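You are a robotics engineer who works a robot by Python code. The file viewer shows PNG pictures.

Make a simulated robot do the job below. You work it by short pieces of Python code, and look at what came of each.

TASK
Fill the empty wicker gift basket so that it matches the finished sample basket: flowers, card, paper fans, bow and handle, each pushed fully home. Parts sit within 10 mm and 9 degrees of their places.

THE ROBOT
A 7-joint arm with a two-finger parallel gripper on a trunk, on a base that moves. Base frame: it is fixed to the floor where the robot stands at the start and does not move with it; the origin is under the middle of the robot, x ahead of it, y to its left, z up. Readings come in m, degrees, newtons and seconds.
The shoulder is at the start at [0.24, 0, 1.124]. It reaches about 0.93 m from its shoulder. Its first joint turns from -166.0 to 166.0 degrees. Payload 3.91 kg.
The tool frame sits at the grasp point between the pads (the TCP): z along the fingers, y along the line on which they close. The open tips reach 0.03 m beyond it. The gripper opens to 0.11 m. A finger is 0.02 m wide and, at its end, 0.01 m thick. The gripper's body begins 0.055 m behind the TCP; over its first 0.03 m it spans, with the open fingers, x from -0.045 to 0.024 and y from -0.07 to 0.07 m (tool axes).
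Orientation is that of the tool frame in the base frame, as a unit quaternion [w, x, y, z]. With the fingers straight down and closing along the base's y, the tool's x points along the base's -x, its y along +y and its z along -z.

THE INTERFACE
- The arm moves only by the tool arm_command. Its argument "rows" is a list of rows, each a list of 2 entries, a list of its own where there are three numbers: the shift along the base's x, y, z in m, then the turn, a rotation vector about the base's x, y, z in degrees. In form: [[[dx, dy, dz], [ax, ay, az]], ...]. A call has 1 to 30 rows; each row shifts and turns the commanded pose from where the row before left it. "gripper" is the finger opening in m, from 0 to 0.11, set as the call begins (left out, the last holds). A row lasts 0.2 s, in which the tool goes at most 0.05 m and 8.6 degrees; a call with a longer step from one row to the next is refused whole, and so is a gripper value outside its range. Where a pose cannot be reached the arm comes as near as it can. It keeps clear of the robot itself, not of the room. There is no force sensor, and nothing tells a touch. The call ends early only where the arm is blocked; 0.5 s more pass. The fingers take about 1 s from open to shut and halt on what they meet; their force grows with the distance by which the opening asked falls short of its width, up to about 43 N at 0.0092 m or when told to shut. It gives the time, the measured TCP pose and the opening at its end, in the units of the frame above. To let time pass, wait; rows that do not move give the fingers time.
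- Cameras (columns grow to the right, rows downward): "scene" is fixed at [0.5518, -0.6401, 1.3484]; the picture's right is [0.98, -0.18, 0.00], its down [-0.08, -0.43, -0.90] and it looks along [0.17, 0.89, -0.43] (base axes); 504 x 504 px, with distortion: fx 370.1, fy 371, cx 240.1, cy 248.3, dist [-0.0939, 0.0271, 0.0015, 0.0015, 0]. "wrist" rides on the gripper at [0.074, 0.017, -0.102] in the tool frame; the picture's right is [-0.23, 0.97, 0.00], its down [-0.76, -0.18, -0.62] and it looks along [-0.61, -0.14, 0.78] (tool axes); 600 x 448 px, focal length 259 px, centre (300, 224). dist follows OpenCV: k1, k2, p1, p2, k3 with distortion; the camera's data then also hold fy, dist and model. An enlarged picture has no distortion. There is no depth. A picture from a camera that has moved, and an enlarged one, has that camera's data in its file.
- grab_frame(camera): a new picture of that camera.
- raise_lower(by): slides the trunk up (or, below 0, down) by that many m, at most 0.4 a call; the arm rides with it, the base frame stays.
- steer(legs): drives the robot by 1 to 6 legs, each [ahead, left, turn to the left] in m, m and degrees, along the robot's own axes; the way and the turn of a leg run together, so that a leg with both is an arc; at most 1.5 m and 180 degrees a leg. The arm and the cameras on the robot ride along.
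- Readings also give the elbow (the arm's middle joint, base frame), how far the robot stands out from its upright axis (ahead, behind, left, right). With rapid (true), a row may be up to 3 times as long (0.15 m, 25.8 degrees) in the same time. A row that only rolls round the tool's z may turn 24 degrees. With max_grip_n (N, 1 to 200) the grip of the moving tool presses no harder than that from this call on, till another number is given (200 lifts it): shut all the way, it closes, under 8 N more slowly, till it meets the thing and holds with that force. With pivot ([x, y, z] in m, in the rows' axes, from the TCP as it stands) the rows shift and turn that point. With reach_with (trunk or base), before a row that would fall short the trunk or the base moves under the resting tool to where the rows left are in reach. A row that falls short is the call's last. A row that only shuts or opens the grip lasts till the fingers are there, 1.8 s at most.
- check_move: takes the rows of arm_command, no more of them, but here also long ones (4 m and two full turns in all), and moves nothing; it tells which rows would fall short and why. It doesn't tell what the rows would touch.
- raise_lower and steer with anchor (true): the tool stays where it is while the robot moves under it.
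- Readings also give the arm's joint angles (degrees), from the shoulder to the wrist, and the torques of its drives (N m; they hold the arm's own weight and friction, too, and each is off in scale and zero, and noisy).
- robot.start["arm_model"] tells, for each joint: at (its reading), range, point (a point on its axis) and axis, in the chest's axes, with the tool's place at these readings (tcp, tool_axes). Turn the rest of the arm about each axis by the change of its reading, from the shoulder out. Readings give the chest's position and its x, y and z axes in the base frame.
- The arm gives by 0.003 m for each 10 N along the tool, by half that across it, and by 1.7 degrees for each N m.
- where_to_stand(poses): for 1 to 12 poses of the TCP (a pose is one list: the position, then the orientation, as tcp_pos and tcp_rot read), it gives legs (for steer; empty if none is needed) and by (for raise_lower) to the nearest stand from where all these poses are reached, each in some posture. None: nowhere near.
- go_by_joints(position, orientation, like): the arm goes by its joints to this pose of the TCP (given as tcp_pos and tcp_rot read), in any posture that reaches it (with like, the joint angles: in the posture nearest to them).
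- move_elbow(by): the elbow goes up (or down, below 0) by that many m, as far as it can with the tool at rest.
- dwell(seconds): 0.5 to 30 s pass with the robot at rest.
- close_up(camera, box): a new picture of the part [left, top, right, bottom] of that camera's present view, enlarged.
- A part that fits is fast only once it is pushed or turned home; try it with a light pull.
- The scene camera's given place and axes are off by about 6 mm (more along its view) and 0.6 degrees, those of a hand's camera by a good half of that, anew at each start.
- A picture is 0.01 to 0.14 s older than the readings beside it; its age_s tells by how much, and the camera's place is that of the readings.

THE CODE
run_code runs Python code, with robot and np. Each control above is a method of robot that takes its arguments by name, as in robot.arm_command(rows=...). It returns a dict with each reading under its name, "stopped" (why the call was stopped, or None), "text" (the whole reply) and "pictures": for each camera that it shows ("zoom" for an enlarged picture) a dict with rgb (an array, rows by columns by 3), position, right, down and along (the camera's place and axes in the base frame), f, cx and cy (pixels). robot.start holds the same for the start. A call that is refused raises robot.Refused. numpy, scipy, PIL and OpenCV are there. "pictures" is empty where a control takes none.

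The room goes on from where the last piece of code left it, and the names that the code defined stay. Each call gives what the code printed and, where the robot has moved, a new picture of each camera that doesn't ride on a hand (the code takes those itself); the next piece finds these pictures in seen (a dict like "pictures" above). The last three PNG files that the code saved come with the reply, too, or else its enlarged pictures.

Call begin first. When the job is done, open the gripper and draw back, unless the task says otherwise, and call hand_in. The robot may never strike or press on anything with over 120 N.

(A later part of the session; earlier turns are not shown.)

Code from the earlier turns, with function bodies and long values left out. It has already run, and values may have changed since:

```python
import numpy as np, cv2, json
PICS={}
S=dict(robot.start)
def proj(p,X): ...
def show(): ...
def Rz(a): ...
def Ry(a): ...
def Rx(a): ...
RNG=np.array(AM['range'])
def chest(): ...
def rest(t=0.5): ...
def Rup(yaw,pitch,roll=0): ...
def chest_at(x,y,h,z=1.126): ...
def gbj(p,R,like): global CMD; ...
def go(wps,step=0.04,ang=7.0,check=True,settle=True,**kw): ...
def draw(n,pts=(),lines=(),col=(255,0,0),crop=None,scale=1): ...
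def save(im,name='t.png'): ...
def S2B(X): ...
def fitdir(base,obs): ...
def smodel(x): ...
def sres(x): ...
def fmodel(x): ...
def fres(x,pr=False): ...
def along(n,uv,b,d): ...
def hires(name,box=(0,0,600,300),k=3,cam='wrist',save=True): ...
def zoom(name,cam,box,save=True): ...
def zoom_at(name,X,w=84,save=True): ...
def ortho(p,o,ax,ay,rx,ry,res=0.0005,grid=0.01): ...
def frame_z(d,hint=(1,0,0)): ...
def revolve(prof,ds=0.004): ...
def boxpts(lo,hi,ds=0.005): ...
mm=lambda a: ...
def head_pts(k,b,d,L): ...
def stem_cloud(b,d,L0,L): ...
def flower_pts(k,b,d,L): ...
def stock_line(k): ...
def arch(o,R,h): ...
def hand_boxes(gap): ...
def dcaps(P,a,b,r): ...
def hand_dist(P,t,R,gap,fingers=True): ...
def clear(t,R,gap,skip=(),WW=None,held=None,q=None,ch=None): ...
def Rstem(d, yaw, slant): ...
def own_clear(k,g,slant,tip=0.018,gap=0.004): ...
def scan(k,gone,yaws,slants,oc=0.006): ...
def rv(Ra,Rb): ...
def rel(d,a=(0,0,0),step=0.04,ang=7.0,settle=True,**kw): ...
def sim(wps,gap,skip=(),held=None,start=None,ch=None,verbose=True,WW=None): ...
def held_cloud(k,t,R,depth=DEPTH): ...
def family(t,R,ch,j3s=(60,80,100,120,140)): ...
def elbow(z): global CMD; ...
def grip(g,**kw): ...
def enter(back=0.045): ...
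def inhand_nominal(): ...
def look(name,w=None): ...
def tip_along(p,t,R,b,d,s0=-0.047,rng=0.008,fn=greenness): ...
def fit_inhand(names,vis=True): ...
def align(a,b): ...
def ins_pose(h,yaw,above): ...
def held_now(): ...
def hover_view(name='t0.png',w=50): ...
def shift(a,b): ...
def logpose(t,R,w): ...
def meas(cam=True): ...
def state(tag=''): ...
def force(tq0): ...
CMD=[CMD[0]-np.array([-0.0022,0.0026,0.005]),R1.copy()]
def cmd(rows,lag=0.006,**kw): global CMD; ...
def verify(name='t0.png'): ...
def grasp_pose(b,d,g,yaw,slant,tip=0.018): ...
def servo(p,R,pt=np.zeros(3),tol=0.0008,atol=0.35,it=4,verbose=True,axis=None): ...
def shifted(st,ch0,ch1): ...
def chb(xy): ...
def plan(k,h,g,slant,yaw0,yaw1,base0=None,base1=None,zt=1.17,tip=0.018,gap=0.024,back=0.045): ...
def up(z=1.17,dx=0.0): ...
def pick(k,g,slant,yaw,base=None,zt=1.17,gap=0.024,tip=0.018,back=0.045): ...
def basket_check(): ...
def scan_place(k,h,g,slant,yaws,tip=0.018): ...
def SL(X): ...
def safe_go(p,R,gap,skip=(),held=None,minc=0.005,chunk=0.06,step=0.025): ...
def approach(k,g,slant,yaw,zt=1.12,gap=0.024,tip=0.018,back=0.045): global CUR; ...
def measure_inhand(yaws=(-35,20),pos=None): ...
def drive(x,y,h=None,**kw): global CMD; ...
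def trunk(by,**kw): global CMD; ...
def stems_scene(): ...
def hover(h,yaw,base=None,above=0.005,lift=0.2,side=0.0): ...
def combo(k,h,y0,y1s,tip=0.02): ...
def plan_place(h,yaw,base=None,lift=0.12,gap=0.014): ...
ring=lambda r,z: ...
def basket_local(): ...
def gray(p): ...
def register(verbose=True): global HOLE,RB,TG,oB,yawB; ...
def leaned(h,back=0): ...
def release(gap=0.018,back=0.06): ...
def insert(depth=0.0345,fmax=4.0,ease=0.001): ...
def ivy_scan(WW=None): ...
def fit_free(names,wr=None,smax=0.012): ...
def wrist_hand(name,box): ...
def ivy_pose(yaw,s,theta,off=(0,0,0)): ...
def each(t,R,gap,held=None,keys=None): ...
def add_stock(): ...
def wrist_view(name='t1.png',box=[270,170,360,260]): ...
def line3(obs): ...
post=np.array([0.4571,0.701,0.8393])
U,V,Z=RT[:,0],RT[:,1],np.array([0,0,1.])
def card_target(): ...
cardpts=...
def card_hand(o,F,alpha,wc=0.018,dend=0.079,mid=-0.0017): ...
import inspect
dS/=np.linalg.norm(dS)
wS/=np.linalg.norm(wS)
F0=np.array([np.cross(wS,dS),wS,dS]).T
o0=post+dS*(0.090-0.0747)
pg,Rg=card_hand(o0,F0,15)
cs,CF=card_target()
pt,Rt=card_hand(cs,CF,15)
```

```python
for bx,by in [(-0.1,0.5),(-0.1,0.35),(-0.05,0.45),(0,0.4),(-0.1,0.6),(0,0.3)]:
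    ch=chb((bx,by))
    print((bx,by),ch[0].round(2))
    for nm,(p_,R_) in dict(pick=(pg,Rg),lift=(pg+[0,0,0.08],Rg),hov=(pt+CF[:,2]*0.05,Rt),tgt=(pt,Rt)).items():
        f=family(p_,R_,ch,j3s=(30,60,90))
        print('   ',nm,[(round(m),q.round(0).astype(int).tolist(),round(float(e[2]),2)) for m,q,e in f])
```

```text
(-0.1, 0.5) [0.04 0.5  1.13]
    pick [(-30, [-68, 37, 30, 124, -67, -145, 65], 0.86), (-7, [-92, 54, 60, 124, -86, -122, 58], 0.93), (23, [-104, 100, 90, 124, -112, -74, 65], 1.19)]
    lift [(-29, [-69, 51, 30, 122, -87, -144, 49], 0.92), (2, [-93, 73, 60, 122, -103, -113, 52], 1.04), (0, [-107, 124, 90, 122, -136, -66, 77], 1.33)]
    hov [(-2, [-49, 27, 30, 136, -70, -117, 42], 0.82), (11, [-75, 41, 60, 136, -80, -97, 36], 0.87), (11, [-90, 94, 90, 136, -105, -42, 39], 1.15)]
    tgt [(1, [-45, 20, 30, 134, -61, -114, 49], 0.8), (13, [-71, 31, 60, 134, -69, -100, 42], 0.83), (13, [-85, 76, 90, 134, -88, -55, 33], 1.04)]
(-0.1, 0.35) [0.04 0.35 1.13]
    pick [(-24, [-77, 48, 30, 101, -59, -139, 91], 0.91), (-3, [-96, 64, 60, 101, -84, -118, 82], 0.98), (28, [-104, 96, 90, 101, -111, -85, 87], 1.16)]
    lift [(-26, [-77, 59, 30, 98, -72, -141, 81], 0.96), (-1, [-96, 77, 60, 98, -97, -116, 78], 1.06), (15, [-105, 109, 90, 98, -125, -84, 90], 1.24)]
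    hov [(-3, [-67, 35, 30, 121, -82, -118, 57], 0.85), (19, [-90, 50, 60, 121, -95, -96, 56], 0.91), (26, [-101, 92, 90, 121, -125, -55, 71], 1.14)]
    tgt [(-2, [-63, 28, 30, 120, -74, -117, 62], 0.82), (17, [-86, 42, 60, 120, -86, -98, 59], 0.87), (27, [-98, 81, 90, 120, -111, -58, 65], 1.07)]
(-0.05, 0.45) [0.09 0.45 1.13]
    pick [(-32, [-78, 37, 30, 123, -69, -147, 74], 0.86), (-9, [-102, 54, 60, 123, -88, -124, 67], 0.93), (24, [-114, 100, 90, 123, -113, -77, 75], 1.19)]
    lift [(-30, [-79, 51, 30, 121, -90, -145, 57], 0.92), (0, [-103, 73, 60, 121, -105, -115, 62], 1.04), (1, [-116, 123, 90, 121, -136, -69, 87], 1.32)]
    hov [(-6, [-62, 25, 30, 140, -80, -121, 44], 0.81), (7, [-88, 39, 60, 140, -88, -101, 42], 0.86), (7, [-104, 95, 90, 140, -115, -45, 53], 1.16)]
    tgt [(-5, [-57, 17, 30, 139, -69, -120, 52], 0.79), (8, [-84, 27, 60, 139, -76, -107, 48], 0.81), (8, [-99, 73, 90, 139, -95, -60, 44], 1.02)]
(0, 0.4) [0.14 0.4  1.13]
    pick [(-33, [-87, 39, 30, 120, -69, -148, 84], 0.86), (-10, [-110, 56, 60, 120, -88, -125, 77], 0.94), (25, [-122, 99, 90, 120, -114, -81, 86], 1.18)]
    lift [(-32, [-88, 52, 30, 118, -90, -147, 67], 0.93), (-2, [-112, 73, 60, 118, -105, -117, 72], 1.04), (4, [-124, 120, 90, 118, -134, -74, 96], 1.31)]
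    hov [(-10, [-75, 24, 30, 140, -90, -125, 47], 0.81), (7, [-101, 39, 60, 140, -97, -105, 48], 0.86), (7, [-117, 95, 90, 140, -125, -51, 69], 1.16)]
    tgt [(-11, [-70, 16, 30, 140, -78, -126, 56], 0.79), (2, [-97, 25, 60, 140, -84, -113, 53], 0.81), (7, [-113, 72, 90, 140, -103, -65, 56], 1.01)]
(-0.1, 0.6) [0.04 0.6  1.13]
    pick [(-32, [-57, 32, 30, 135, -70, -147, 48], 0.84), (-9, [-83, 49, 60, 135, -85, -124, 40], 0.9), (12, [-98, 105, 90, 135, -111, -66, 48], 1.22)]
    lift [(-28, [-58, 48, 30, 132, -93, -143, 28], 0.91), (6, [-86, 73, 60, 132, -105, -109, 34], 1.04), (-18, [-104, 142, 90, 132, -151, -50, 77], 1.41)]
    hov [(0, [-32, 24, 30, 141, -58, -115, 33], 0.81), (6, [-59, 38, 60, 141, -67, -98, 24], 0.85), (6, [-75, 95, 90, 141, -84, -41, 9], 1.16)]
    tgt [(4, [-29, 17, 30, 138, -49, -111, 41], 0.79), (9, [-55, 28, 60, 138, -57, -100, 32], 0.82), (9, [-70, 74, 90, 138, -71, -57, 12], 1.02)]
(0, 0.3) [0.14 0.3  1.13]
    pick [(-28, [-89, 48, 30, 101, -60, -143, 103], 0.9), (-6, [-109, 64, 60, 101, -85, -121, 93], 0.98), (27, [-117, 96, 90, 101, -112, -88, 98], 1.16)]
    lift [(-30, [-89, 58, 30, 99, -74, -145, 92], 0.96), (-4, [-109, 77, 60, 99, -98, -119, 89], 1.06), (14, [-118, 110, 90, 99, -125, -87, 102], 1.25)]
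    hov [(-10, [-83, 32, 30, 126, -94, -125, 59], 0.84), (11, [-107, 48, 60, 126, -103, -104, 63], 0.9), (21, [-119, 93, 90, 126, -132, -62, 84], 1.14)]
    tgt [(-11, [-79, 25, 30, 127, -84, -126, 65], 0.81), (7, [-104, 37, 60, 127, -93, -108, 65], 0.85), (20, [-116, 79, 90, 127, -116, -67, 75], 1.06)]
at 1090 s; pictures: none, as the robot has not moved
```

```python
st=sim([([0.33,0.5,1.10],Rup(55,20))],0.11)
safe_go([0.33,0.5,1.10],Rup(55,20),0.11,minc=0.02,step=0.04); show()
elbow(1.2)
drive(-0.12,0.35,anchor=True)
st=sim([([0.38,0.62,1.10],Rup(80,60)),(pg-Rg[:,2]*0.07,Rg),(pg,Rg),(pg+[0,0,0.08],Rg),(pt+CF[:,2]*0.08,Rt),(pt,Rt)],0.02)
```

```text
wp 0 ok clear 50 None margin 0 J6 [ -54.   40.   47.  139.   23. -115.  148.] elbow z 0.86
  least clearance 50 None
t 1094.2 tcp [0.3308, 0.5003, 1.1024] [-0.266, 0.726, 0.382, 0.507] gap 0.1097 q [-52.6, 40.1, 45.8, 138.6, 23.9, -115.2, 148.5] elbow [0.0806, 0.4658, 0.8655] base [-0.3259, 0.2713, 1.7] trunk [-0.639, 0.043] stopped None
t 1095.1 tcp [0.3309, 0.5002, 1.1025] [-0.266, 0.726, 0.381, 0.508] gap 0.1097 q [-52.6, 40.1, 45.8, 138.6, 23.9, -115.2, 148.5] elbow [0.0806, 0.4658, 0.8655] base [-0.3259, 0.2713, 1.7] trunk [-0.639, 0.043] stopped None
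t 1097.9 tcp [0.3323, 0.5011, 1.1023] [-0.266, 0.726, 0.382, 0.507] gap 0.1097 q [-41.3, 32.3, 34.0, 145.4, 33.2, -115.2, 160.5] elbow [0.1216, 0.4255, 0.8365] base [-0.2906, 0.2823, 2.0] trunk [-0.64, 0.043] stopped None
  wp 0 FAIL clear 50 None margin 0 J6 [   0.   62.  -32.  103.   63. -115.  172.] elbow z 0.98
  wp 1 FAIL clear 50 None margin 0 J6 [ -25.   92.  -73.   42.   67. -115.  144.] elbow z 1.15
  wp 2 ok clear 50 None margin 1 J6 [ -20.   86.  -75.   50.   66. -111.  147.] elbow z 1.11
  wp 3 ok clear 50 None margin 0 J6 [ -21.   94.  -76.   46.   71. -115.  145.] elbow z 1.16
  wp 4 ok clear 39 M0 margin 0 J6 [   4.  100.  -97.   79.   65. -114.  146.] elbow z 1.18
  wp 5 ok clear 11 M0 margin 2 J6 [   7.   95. -101.   77.   61. -108.  146.] elbow z 1.15
at 1098 s; pictures: scene
```

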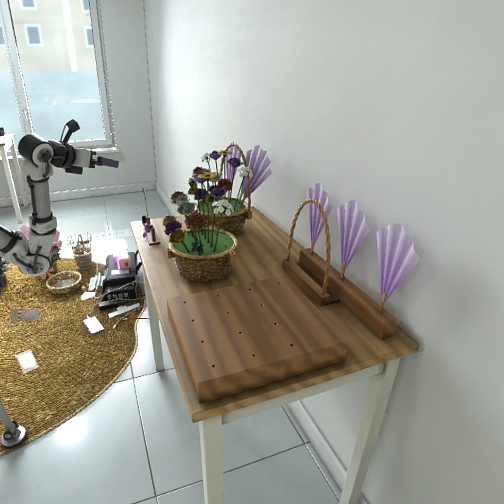

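```python
p1=np.array([0.22,0.58,1.10]); R1=Rup(85,50)
f=family(p1,R1,chest(),j3s=(60,75,90,100,110))
for m,q,e in f: print(round(m),q.round(0),e.round(2))
```

```text
-21 [ -91.   81.   60.  137.  -62. -136.   77.] [-0.04  0.65  1.09]
1 [-108.  123.   75.  137.  -87.  -92.   64.] [-0.12  0.58  1.33]
-93 [-118. -159.  100.  137. -155.  -21.  110.] [0.04 0.2  1.46]
-107 [-102. -173.  110.  137. -126.  -30.   83.] [-0.01  0.27  1.48]
at 1098 s; pictures: none, as the robot has not moved
```

```python
p1=np.array([0.33,0.58,1.10]); R1=Rup(70,45)
f=family(p1,R1,chest(),j3s=(60,70,75,80,85,90))
for m,q,e in f: print(round(m),q.round(0),e.round(2))
best=max(f,key=lambda x:x[0])
gbj(p1,R1,best[1])
```

```text
-15 [ -78.   75.   60.  127.  -39. -130.  100.] [0.04 0.63 1.05]
-1 [ -85.   91.   70.  127.  -56. -116.   85.] [0.   0.65 1.14]
8 [ -89.  101.   75.  127.  -64. -107.   80.] [-0.02  0.64  1.2 ]
11 [-91. 113.  80. 127. -71. -96.  75.] [-0.03  0.62  1.27]
0 [-93. 124.  85. 127. -76. -85.  72.] [-0.04  0.59  1.33]
-11 [-94. 135.  90. 127. -81. -74.  70.] [-0.04  0.55  1.38]
t 1102.0 tcp [0.3296, 0.5815, 1.1005] [-0.221, 0.757, 0.529, 0.314] gap 0.1097 q [-91.0, 113.0, 80.1, 127.0, -70.6, -96.1, 75.2] elbow [-0.0286, 0.6207, 1.2705] base [-0.2906, 0.2823, 2.0] trunk [-0.64, 0.043] stopped None
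(array([-0.4,  1.5,  0.5]), array([ 0.1898,  0.076 , -0.0509]))
at 1102 s; pictures: scene
```

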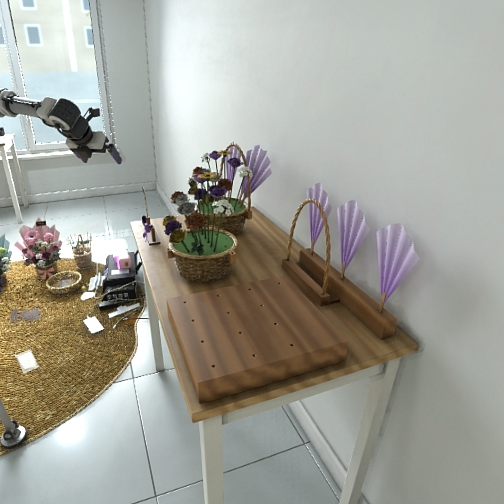

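```python
print(clear(CMD[0]+[0.15,0.06,0],CMD[1],0.11))
drive(-0.14,0.34)
st=sim([(pg-Rg[:,2]*0.07,Rg),(pg,Rg),(pg+[0,0,0.06],Rg),(pt+CF[:,2]*0.08,Rt),(pt,Rt)],0.02)
```

```text
(0.05, None)
t 1104.8 tcp [0.4803, 0.638, 1.1005] [-0.218, 0.758, 0.529, 0.314] gap 0.1097 q [-91.1, 112.8, 79.9, 126.9, -70.7, -96.0, 75.3] elbow [0.1168, 0.6799, 1.2703] base [-0.1371, 0.3449, 1.6] trunk [-0.638, 0.044] stopped None
  wp 0 ok clear 50 None margin 13 J2 [ -97.   92.   76.   90. -108. -100.   85.] elbow z 1.14
  wp 1 ok clear 50 None margin 16 J6 [ -98.   86.   81.   95. -103.  -94.   84.] elbow z 1.11
  wp 2 ok clear 50 None margin 17 J6 [ -97.   91.   77.   93. -107.  -98.   83.] elbow z 1.14
  wp 3 ok clear 39 M0 margin 17 J6 [ -95.   75.   74.  115. -112.  -75.   62.] elbow z 1.04
  wp 4 ok clear 11 M0 margin 32 J4 [ -91.   71.   82.  114. -104.  -69.   62.] elbow z 1.01
at 1105 s; pictures: scene
```

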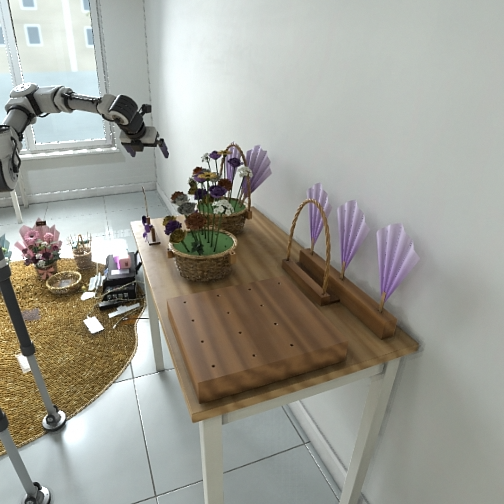

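```python
grip(0.03)
safe_go(pt+CF[:,2]*0.07+[0,0,0.02],Rt,0.03,minc=0.015,step=0.04); rest(1.0); t,R=meas(); show()
p=zoom('cs0','wrist',[0,0,600,448],False)
u=proj(p,cs)[0]; print(u)
def slot_outline(o,F,n=np.array([0,0,1.]),a=0.0015,b=0.00525):
    P=[o+F[:,0]*i*a+F[:,1]*j*b for i,j in [(-1,-1),(-1,1),(1,1),(1,-1)]]
    return np.array([x-F[:,2]*((x-o)@n)/(F[:,2]@n) for x in P])
def poly(p,P): 
    u=proj(p,P); return [(u[i],u[(i+1)%len(u)]) for i in range(len(u))]
save(draw(p,[u]),'a.png')
def wz(name,X,w=100,cam='wrist'):
    p=zoom('tmp','wrist',[0,0,600,448],False); u=proj(p,X).mean(0)*600/p['rgb'].shape[1]
    h=w*448/600; l=np.clip(u[0]-w/2,0,600-w); t=np.clip(u[1]-h/2,0,448-h)
    return zoom(name,'wrist',[float(l),float(t),float(l+w),float(t+h)],False)
p=wz('cs1',cs); save(draw(p,proj(p,cs),poly(p,slot_outline(cs,CF)),scale=1.5),'b.png')
```

```text
least clearance 40 M0
t 1113.5 tcp [0.5179, 0.5229, 1.0292] [0.371, 0.578, 0.718, -0.113] gap 0.0298 q [-92.6, 74.1, 71.1, 114.4, -110.5, -77.0, 59.1] elbow [0.1046, 0.6981, 1.0327] base [-0.1371, 0.3449, 1.6] trunk [-0.636, 0.047] stopped None
[289.0372  73.3787]
at 1113 s; pictures: scene, a.png, b.png
```

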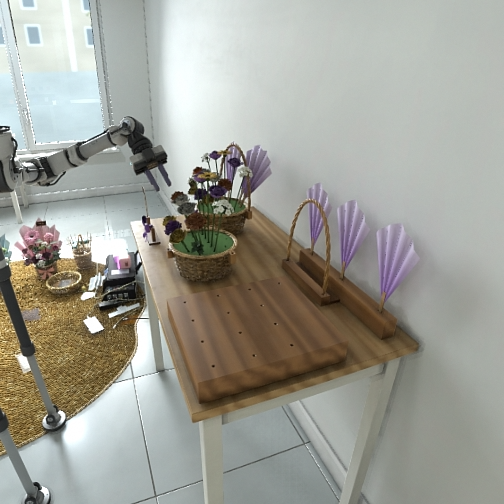

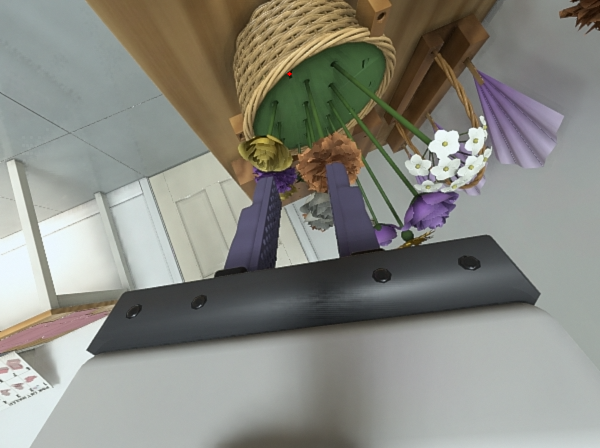

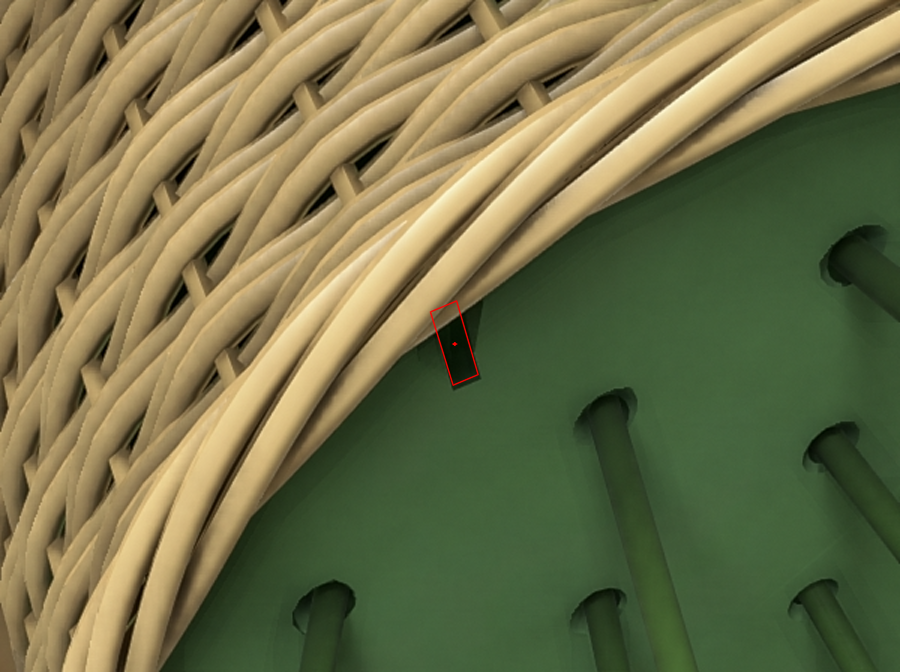

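```python
safe_go(CMD[0]+[-0.03,0.03,0.03],Rt,0.03,minc=0.015,step=0.04)
safe_go(pg-Rg[:,2]*0.045,Rg,0.03,minc=0.015,step=0.04); rest(1.0); t,R=meas(); show()
def card_lines(o,F):
    L=[]
    C=np.array([o+F@[-0.0017,j*0.028,d] for j,d in [(-1,0.0747),(1,0.0747),(1,0.1027),(-1,0.1027)]])
    L+=[(C[i],C[(i+1)%4]) for i in range(4)]
    for i in (-1,1):
        for j in (-1,1): L.append((o+F@[i*0.0012,j*0.005,-0.0345],o+F@[i*0.0012,j*0.005,0.0747]))
    return L
def dl(p,L,**kw): return draw(p,(),[tuple(proj(p,np.array(l))) for l in L],**kw)
p=wz('c0',o0+dS*0.05,150); save(np.hstack([p['rgb'],dl(p,card_lines(o0,F0))]),'a.png')
p=zoom_at('c1',o0+dS*0.07,84,False); save(np.hstack([p['rgb'],dl(p,card_lines(o0,F0))]),'b.png')
```

```text
least clearance 50 None
  least clearance 50 None
t 1119.6 tcp [0.4422, 0.7349, 1.0073] [0.124, 0.635, 0.759, -0.067] gap 0.0298 q [-96.9, 87.6, 75.3, 92.2, -103.9, -100.2, 83.4] elbow [0.0801, 0.7091, 1.114] base [-0.1371, 0.3449, 1.6] trunk [-0.635, 0.047] stopped None
at 1120 s; pictures: scene, a.png, b.png
```

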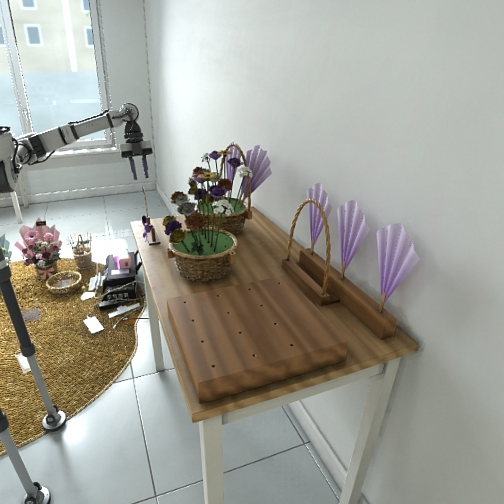

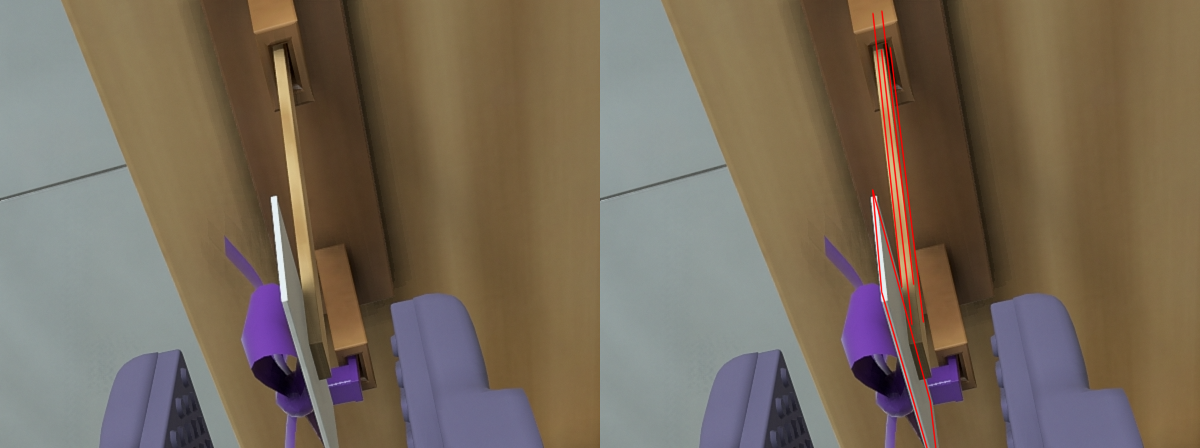

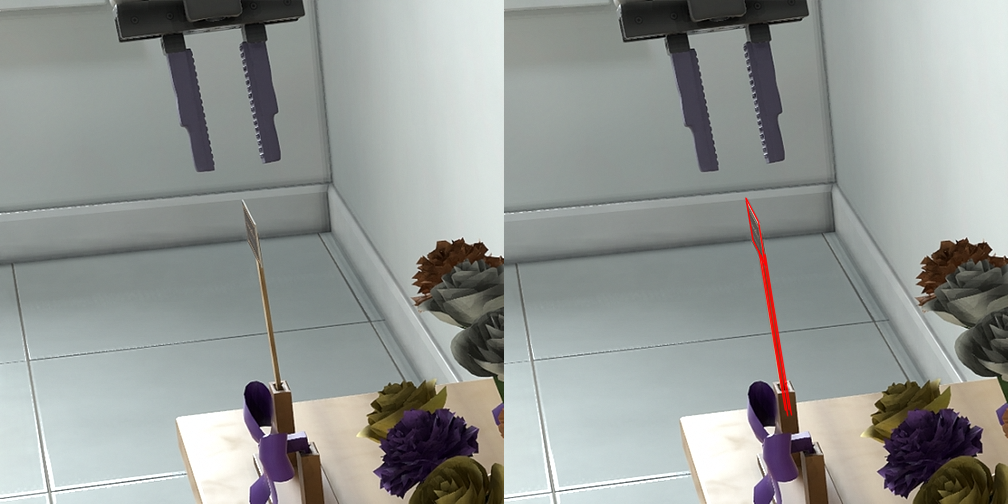

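```python
pg2=pg-U*0.0003
go([(pg2,Rg)],step=0.015); t,R=servo(pg2,Rg); grip(0.010); rest(0.5); t,R=meas(); show()
p=wz('c0',o0+dS*0.06,150); save(np.hstack([p['rgb'],dl(p,card_lines(o0,F0))]),'a.png')
p=zoom_at('c1',o0+dS*0.07,84,False); save(np.hstack([p['rgb'],dl(p,card_lines(o0,F0))]),'b.png')
```

```text
servo 1 [-0.3  0.4  0.6] [ 0.04  0.25 -0.21]
t 1123.8 tcp [0.4446, 0.7262, 0.9616] [0.124, 0.635, 0.759, -0.067] gap 0.0096 q [-97.6, 83.6, 78.7, 94.8, -100.1, -96.9, 83.0] elbow [0.0747, 0.7092, 1.087] base [-0.1371, 0.3449, 1.6] trunk [-0.635, 0.047] stopped None
at 1124 s; pictures: scene, a.png, b.png
```

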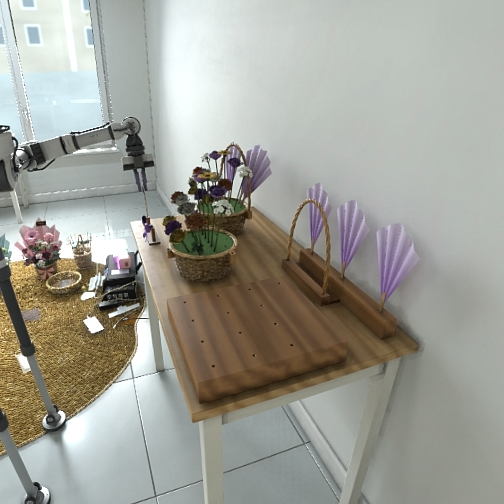

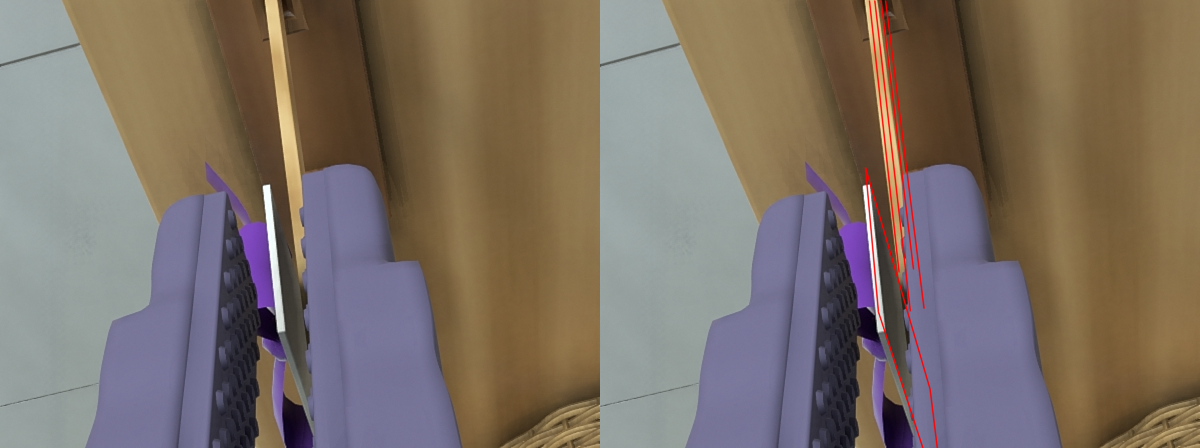

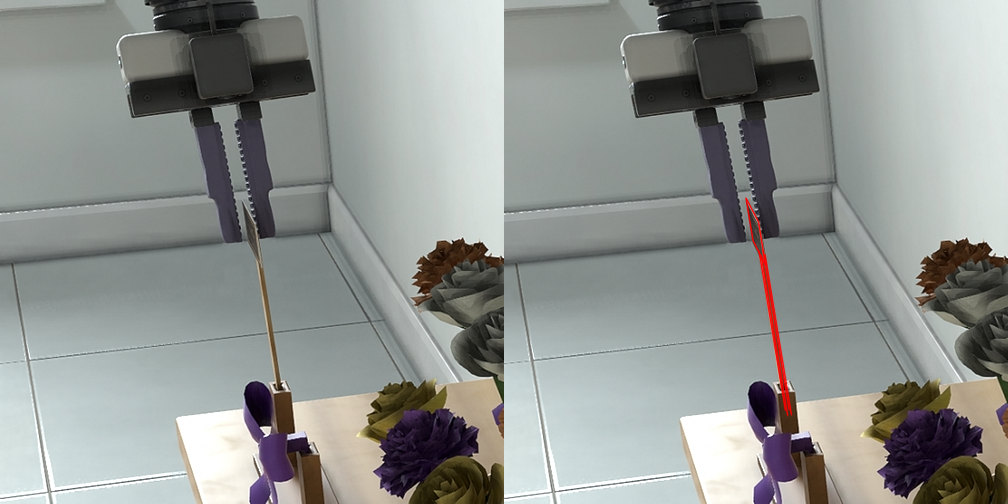

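```python
tq0=np.array(S['joint torques']); CUR={'tip':0.13}
grip(0.0); rest(0.7); t,R=meas(); show(); print(force(tq0).round(2))
p=wz('c0',o0+dS*0.04,150); save(np.hstack([p['rgb'],dl(p,card_lines(o0,F0))]),'a.png')
p=zoom_at('c1',o0+dS*0.07,84,False); save(np.hstack([p['rgb'],dl(p,card_lines(o0,F0))]),'b.png')
```

```text
t 1125.8 tcp [0.4444, 0.7262, 0.9616] [0.122, 0.635, 0.76, -0.068] gap 0.0 q [-97.5, 83.7, 78.8, 94.7, -100.1, -97.1, 83.0] elbow [0.075, 0.7078, 1.0906] base [-0.1371, 0.3449, 1.6] trunk [-0.635, 0.047] stopped None
[ 0.67  0.12 -0.05  0.02 -0.03 -0.  ]
at 1126 s; pictures: scene, a.png, b.png
```

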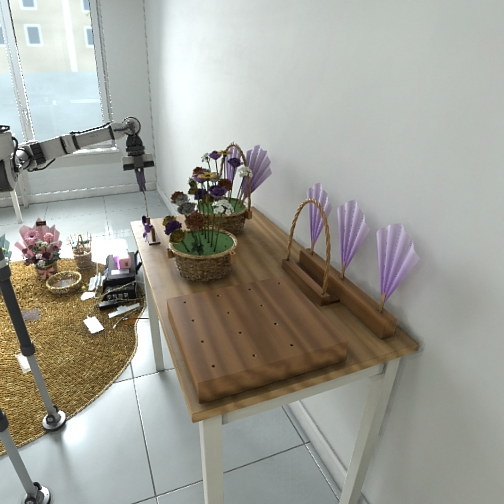

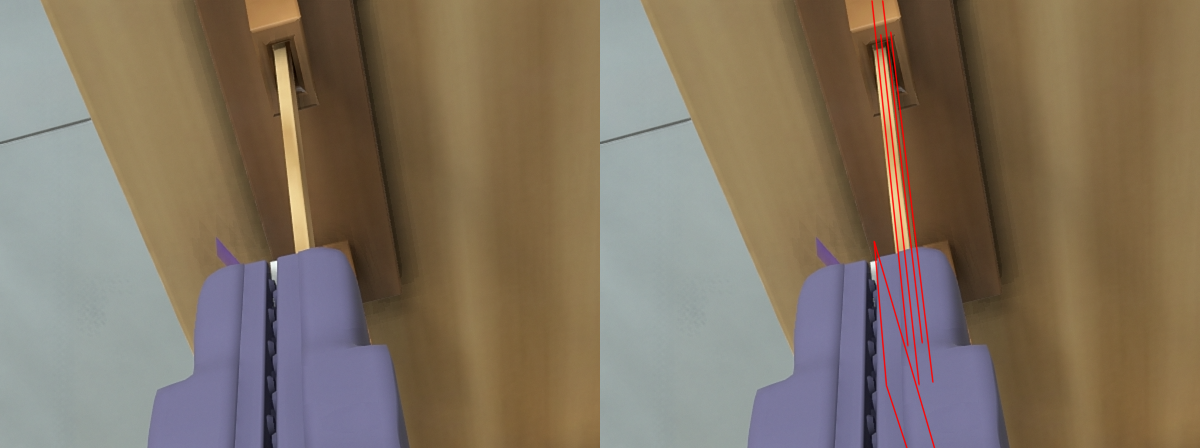

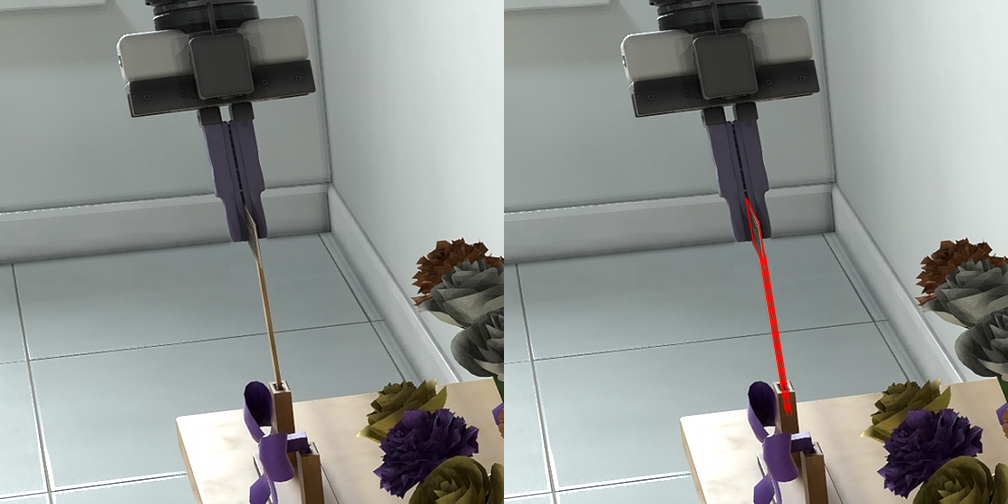

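```python
tc,Rc=t.copy(),R.copy()
rel(dS*0.010,step=0.005); t,R=meas(); print(force(tq0).round(2))
p1=zoom_at('c1',o0+dS*0.07,84,False); a=dl(p1,card_lines(t+R@Rc.T@(o0-tc),R@Rc.T@F0))
p=wz('c0',o0+dS*0.04,150); save(np.hstack([p['rgb'],dl(p,card_lines(t+R@Rc.T@(o0-tc),R@Rc.T@F0))]),'a.png'); save(np.hstack([p1['rgb'],a]),'b.png')
```

```text
[ 0.07 -0.11 -0.72 -0.02 -0.02 -0.  ]
at 1127 s; pictures: scene, a.png, b.png
```

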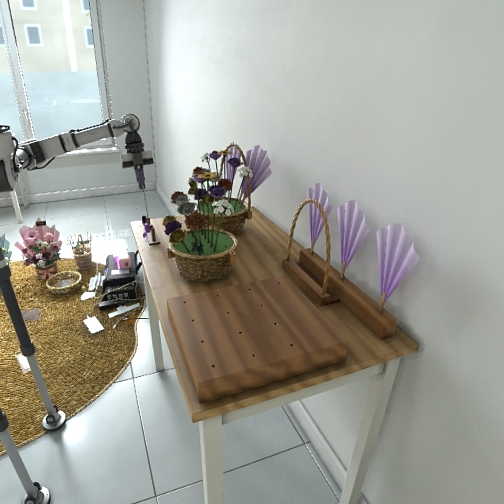

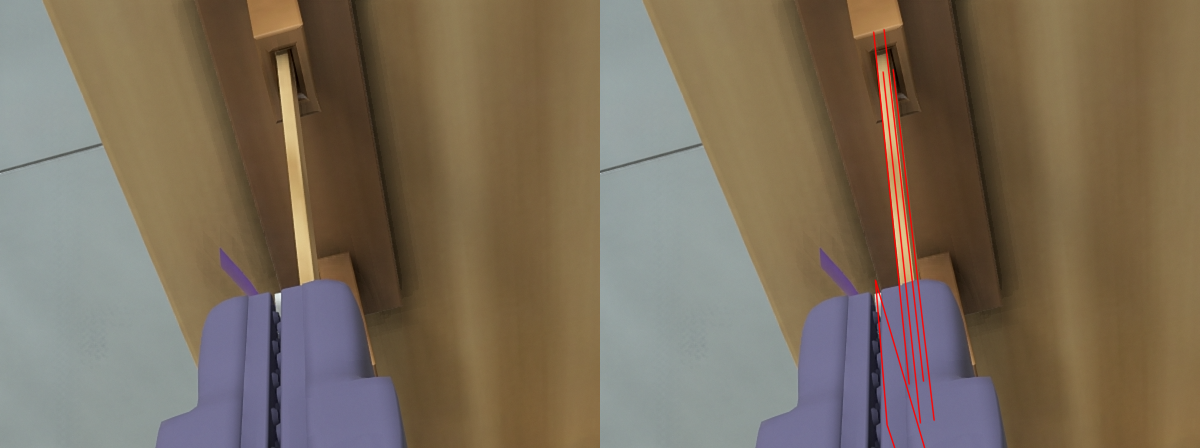

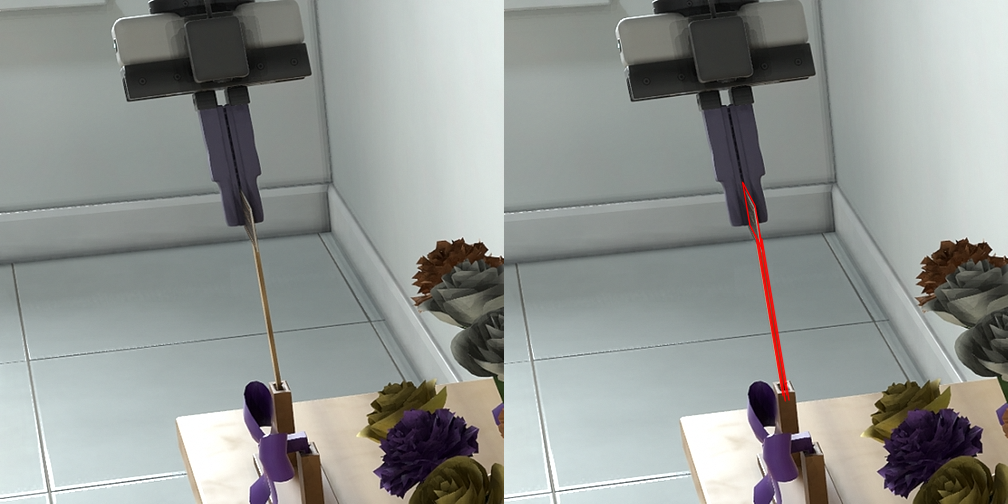

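```python
rel(dS*0.045,step=0.01); rest(0.5); t,R=meas(); print(force(tq0).round(2))
HO=Rc.T@(o0-tc); HF=Rc.T@F0     # part frame in the hand
def held_pose(t,R): return t+R@HO,R@HF
o,F=held_pose(t,R); tip=o-F[:,2]*0.0345
p1=zoom_at('c1',o+dS*0.03,84,False); save(np.hstack([draw(p1,scale=1.5),dl(p1,card_lines(o,F),scale=1.5)]),'b.png'); p1['hand']=(t,R)
p=wz('c0',tip+dS*0.02,100); save(np.hstack([p['rgb'],dl(p,card_lines(o,F))]),'a.png'); p['hand']=(t,R)
```

```text
[ 0.05  0.3  -0.17 -0.1   0.01  0.  ]
at 1129 s; pictures: scene, b.png, a.png
```

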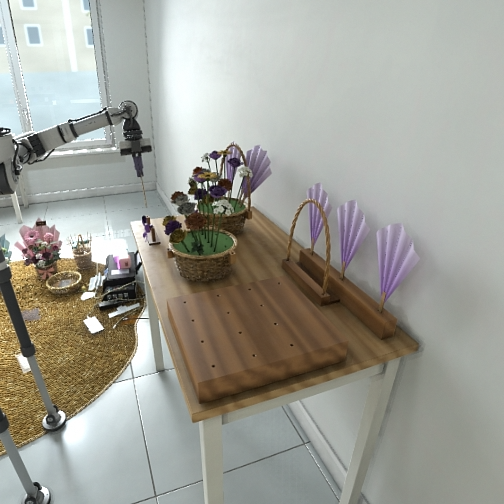

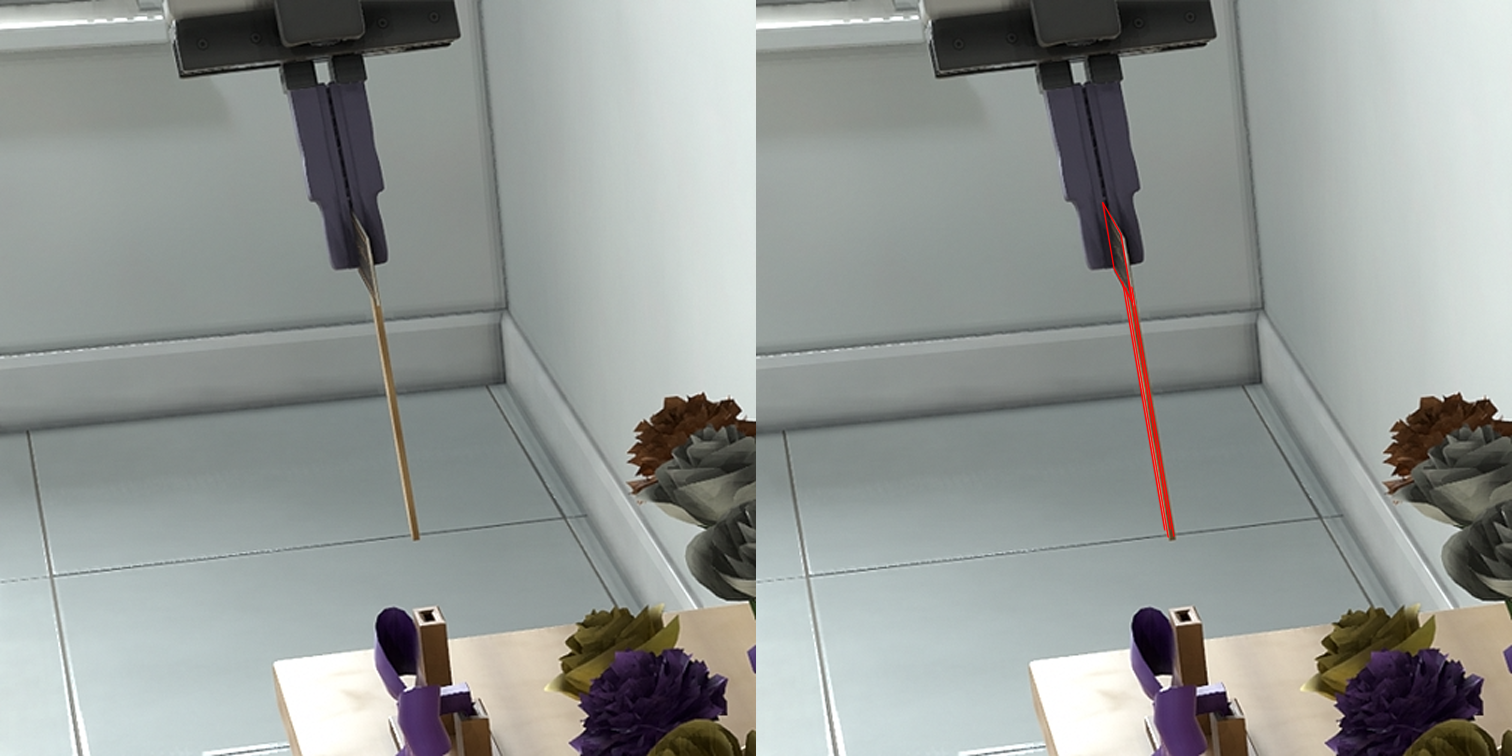

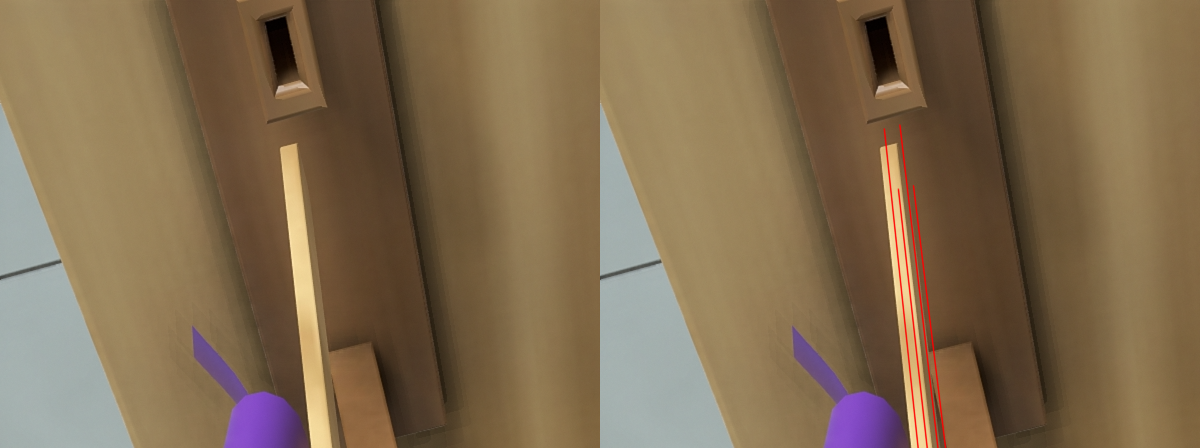

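```python
heldc=HO+cardpts@HF.T
Rv=Rz(75)@Rg; pv=np.array([0.40,0.52,1.06])
st=sim([(CMD[0]+[-0.03,0,0.04],None),(pv,Rv)],0.0,held=heldc)
safe_go(CMD[0]+[-0.03,0,0.04],CMD[1],0.0,held=heldc,minc=0.015,step=0.03)
safe_go(pv,Rv,0.0,held=heldc,minc=0.015,step=0.04); rest(1.0); t,R=meas(); show()
o,F=held_pose(t,R)
p1=zoom_at('c2',o+F[:,2]*0.04,84,False); p1['hand']=(t,R)
a=ortho(p1,o,-F[:,1],F[:,2],(-0.04,0.04),(-0.045,0.115),0.0002,0.005); b=ortho(p1,o,-F[:,1],F[:,2],(-0.04,0.04),(-0.045,0.115),0.0002,0)
save(np.hstack([a,b]),'a.png')
p=wrist_hand('c0',[220,20,340,110]); save(np.hstack([p['rgb'],dl(p,card_lines(HO,HF))]),'b.png')
```

```text
wp 0 ok clear 44 stand/held margin 11 J6 [-100.   91.   71.   95. -109. -104.   82.] elbow z 1.14
  wp 1 ok clear 43 bow/held margin 10 J4 [-106.  106.   68.  137. -106.  -80.  -29.] elbow z 1.23
  least clearance 46 stand/held
  least clearance 43 bow/held
t 1136.3 tcp [0.4011, 0.5167, 1.0622] [0.138, 0.044, 0.989, 0.021] gap 0.0 q [-106.0, 107.8, 68.9, 137.8, -106.9, -78.0, -29.5] elbow [0.0263, 0.6805, 1.242] base [-0.1371, 0.3449, 1.6] trunk [-0.634, 0.048] stopped None
at 1136 s; pictures: scene, a.png, b.png
```

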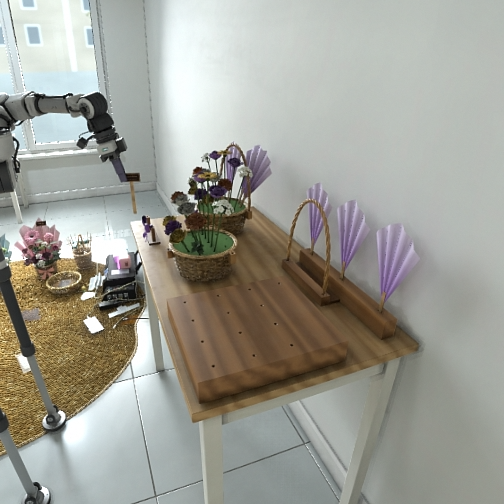

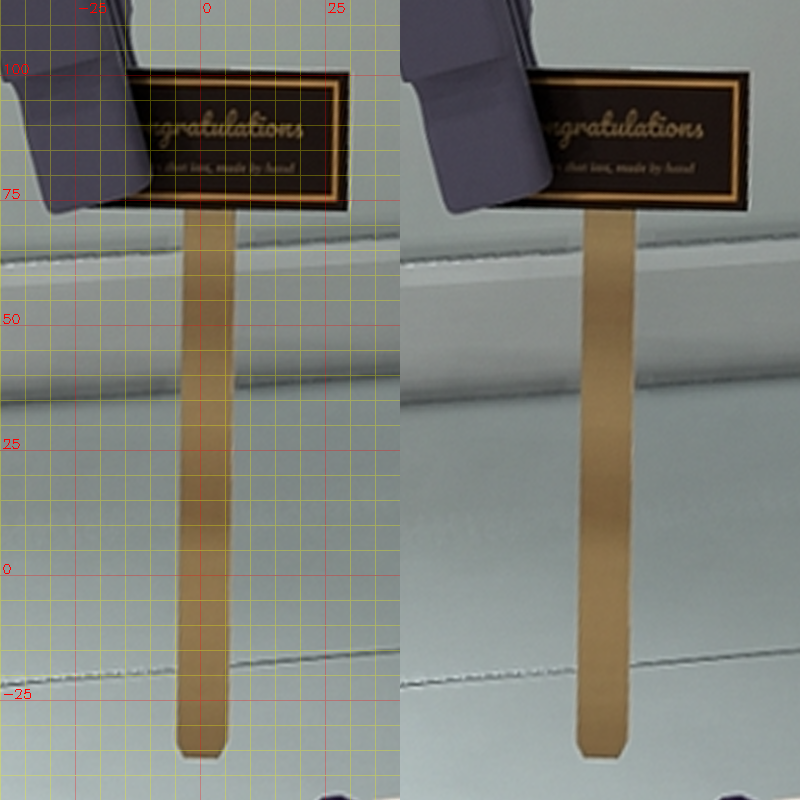

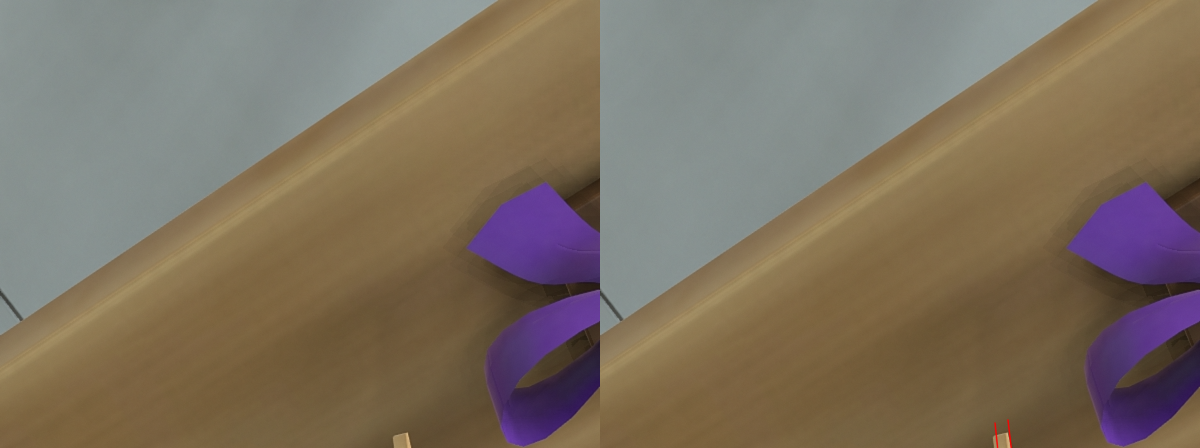

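```python
def card_lines(o,F):
    L=[]
    C=np.array([o+F@[-0.0017,j*0.028,d] for j,d in [(-1,0.0747),(1,0.0747),(1,0.1027),(-1,0.1027)]])
    L+=[(C[i],C[(i+1)%4]) for i in range(4)]
    for i in (-1,1):
        for j in (-1,1):
            L.append((o+F@[i*0.0012,j*0.005,-0.0315],o+F@[i*0.0012,j*0.005,0.0747])); L.append((o+F@[i*0.0012,j*0.005,-0.0315],o+F@[i*0.0012,j*0.0035,-0.0345]))
    for j in (-1,1): L.append((o+F@[-0.0012,j*0.0035,-0.0345],o+F@[0.0012,j*0.0035,-0.0345]))
    return L
HO=HO+HF@[0,-0.0009,-0.0018]; HF=HF@Rx(0.74)
print(HF[:,2],HF[:,0])
p=wrist_hand('c0',[260,90,360,165]); save(np.hstack([draw(p,scale=1.3),dl(p,card_lines(HO,HF),scale=1.3)]),'b.png')
o,F=held_pose(t,R); save(dl('c2',card_lines(o,F),scale=2),'a.png')
```

```text
[-0.2713 -0.0007 -0.9625] [-0.0032  0.9999  0.0002]
at 1136 s; pictures: b.png, a.png
```

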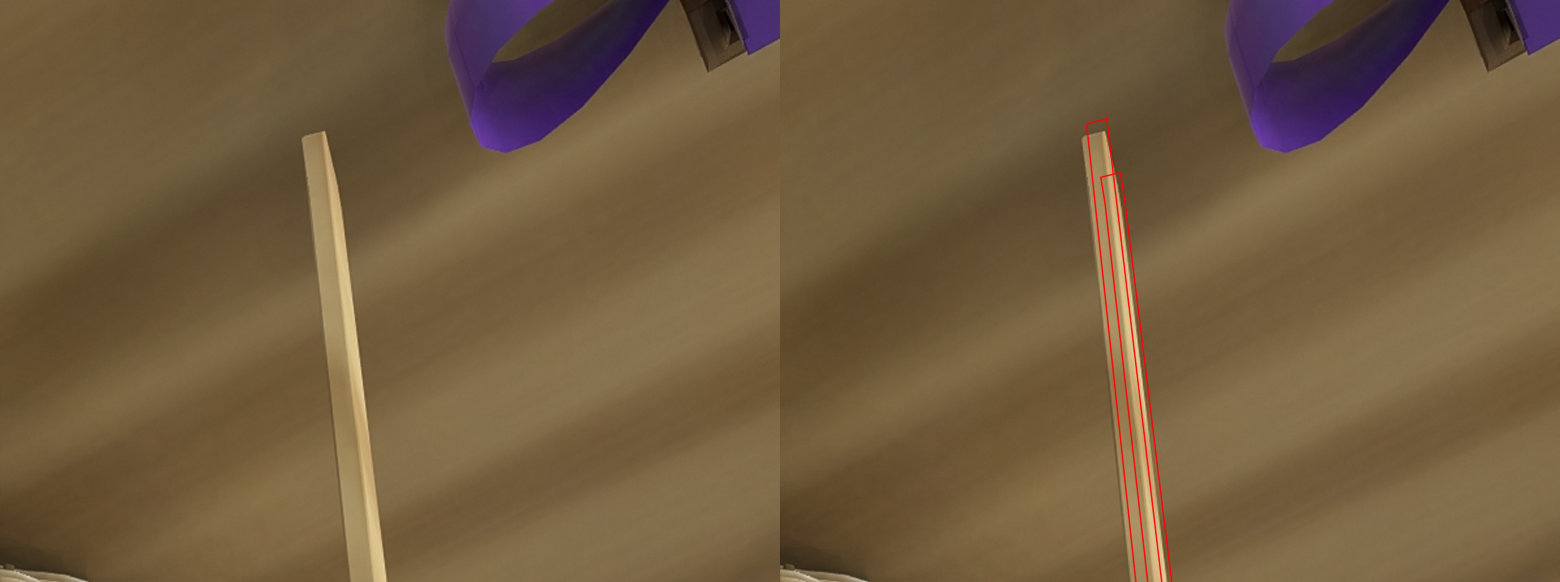

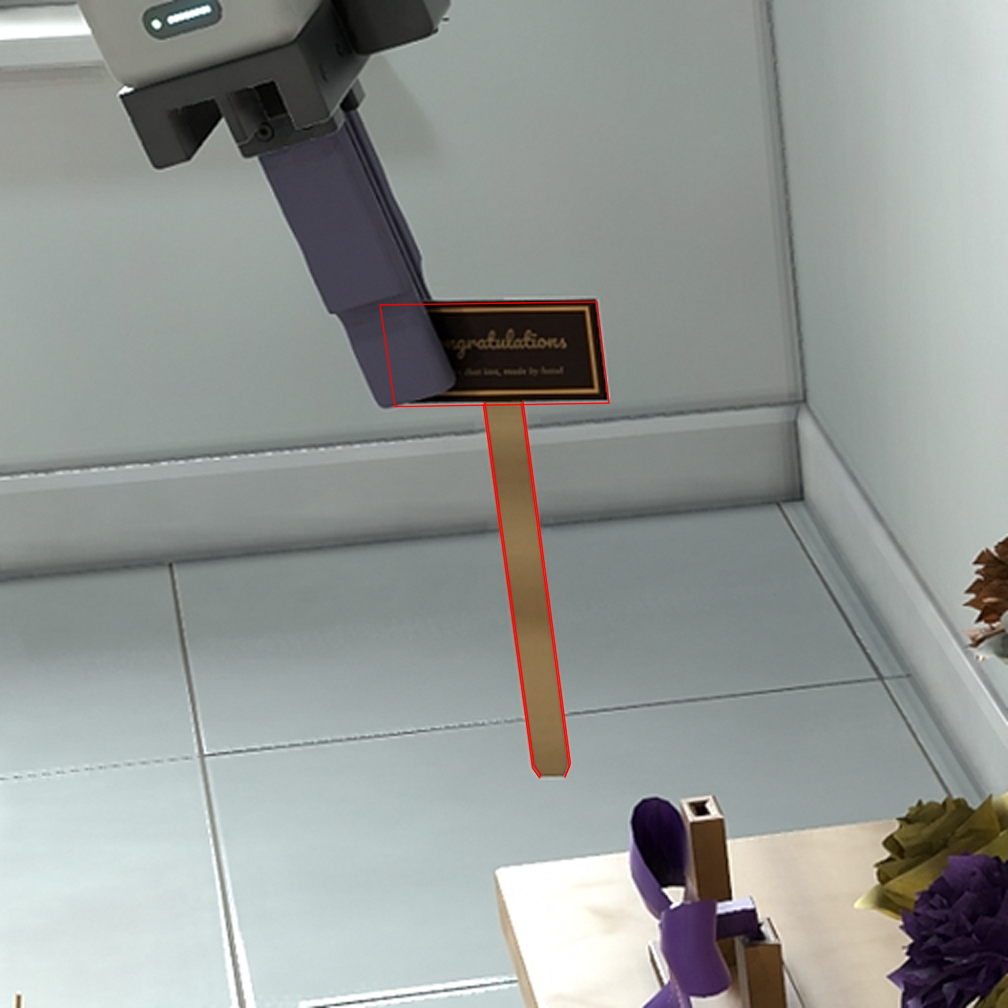

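```python
HO=HO+HF@[-0.0008,-0.0008,0.001]
heldc=HO+cardpts@HF.T
def part_to_hand(o,F):
    R=F@HF.T; return o-R@HO,R
def card_at(depth,fw=0,lf=0,off=(0,0),twist=0):
    # depth of tip below the slot mouth; fw: extra forward tilt about the tip; lf: extra left tilt
    tip=cs-CF[:,2]*depth+CF[:,0]*off[0]+CF[:,1]*off[1]; F=CF@Ry(-fw)@Rx(-lf)@Rz(twist)
    return part_to_hand(tip+F[:,2]*0.0345,F)
print((CF@Ry(-5))[:,2]-CF[:,2],(CF@Rx(-5))[:,2]-CF[:,2])
for dep in [-0.04,-0.02,-0.01,0,0.005,0.01,0.015,0.02,0.025,0.03,0.0345]:
    print(dep,[each(*card_at(dep,fw),0.0,heldc,['M0','F0','T0','sample','bow','stand']) for fw in (0,3)])
```

```text
[-0.0782 -0.0282 -0.0264] [-0.0125  0.0747 -0.0434]
-0.04 [{'M0': (37, 7)}, {'M0': (39, 10)}]
-0.02 [{'M0': (25, 6)}, {'M0': (27, 11)}]
-0.01 [{'M0': (20, 2)}, {'M0': (22, 7)}]
0 [{'M0': (16, 1)}, {'M0': (18, 5)}]
0.005 [{'M0': (16, 1)}, {'M0': (18, 5)}]
0.01 [{'M0': (17, 1)}, {'M0': (19, 5)}]
0.015 [{'M0': (18, 1)}, {'M0': (20, 6), 'F0': (39, 18)}]
0.02 [{'M0': (19, 1), 'F0': (38, 17)}, {'M0': (22, 6), 'F0': (36, 14)}]
0.025 [{'M0': (21, 1), 'F0': (36, 14)}, {'M0': (23, 6), 'F0': (33, 10)}]
0.03 [{'M0': (22, 1), 'F0': (34, 12)}, {'M0': (24, 7), 'F0': (31, 7)}]
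0.0345 [{'M0': (22, 2), 'F0': (33, 11)}, {'M0': (25, 9), 'F0': (30, 6)}]
at 1136 s; pictures: none, as the robot has not moved
```

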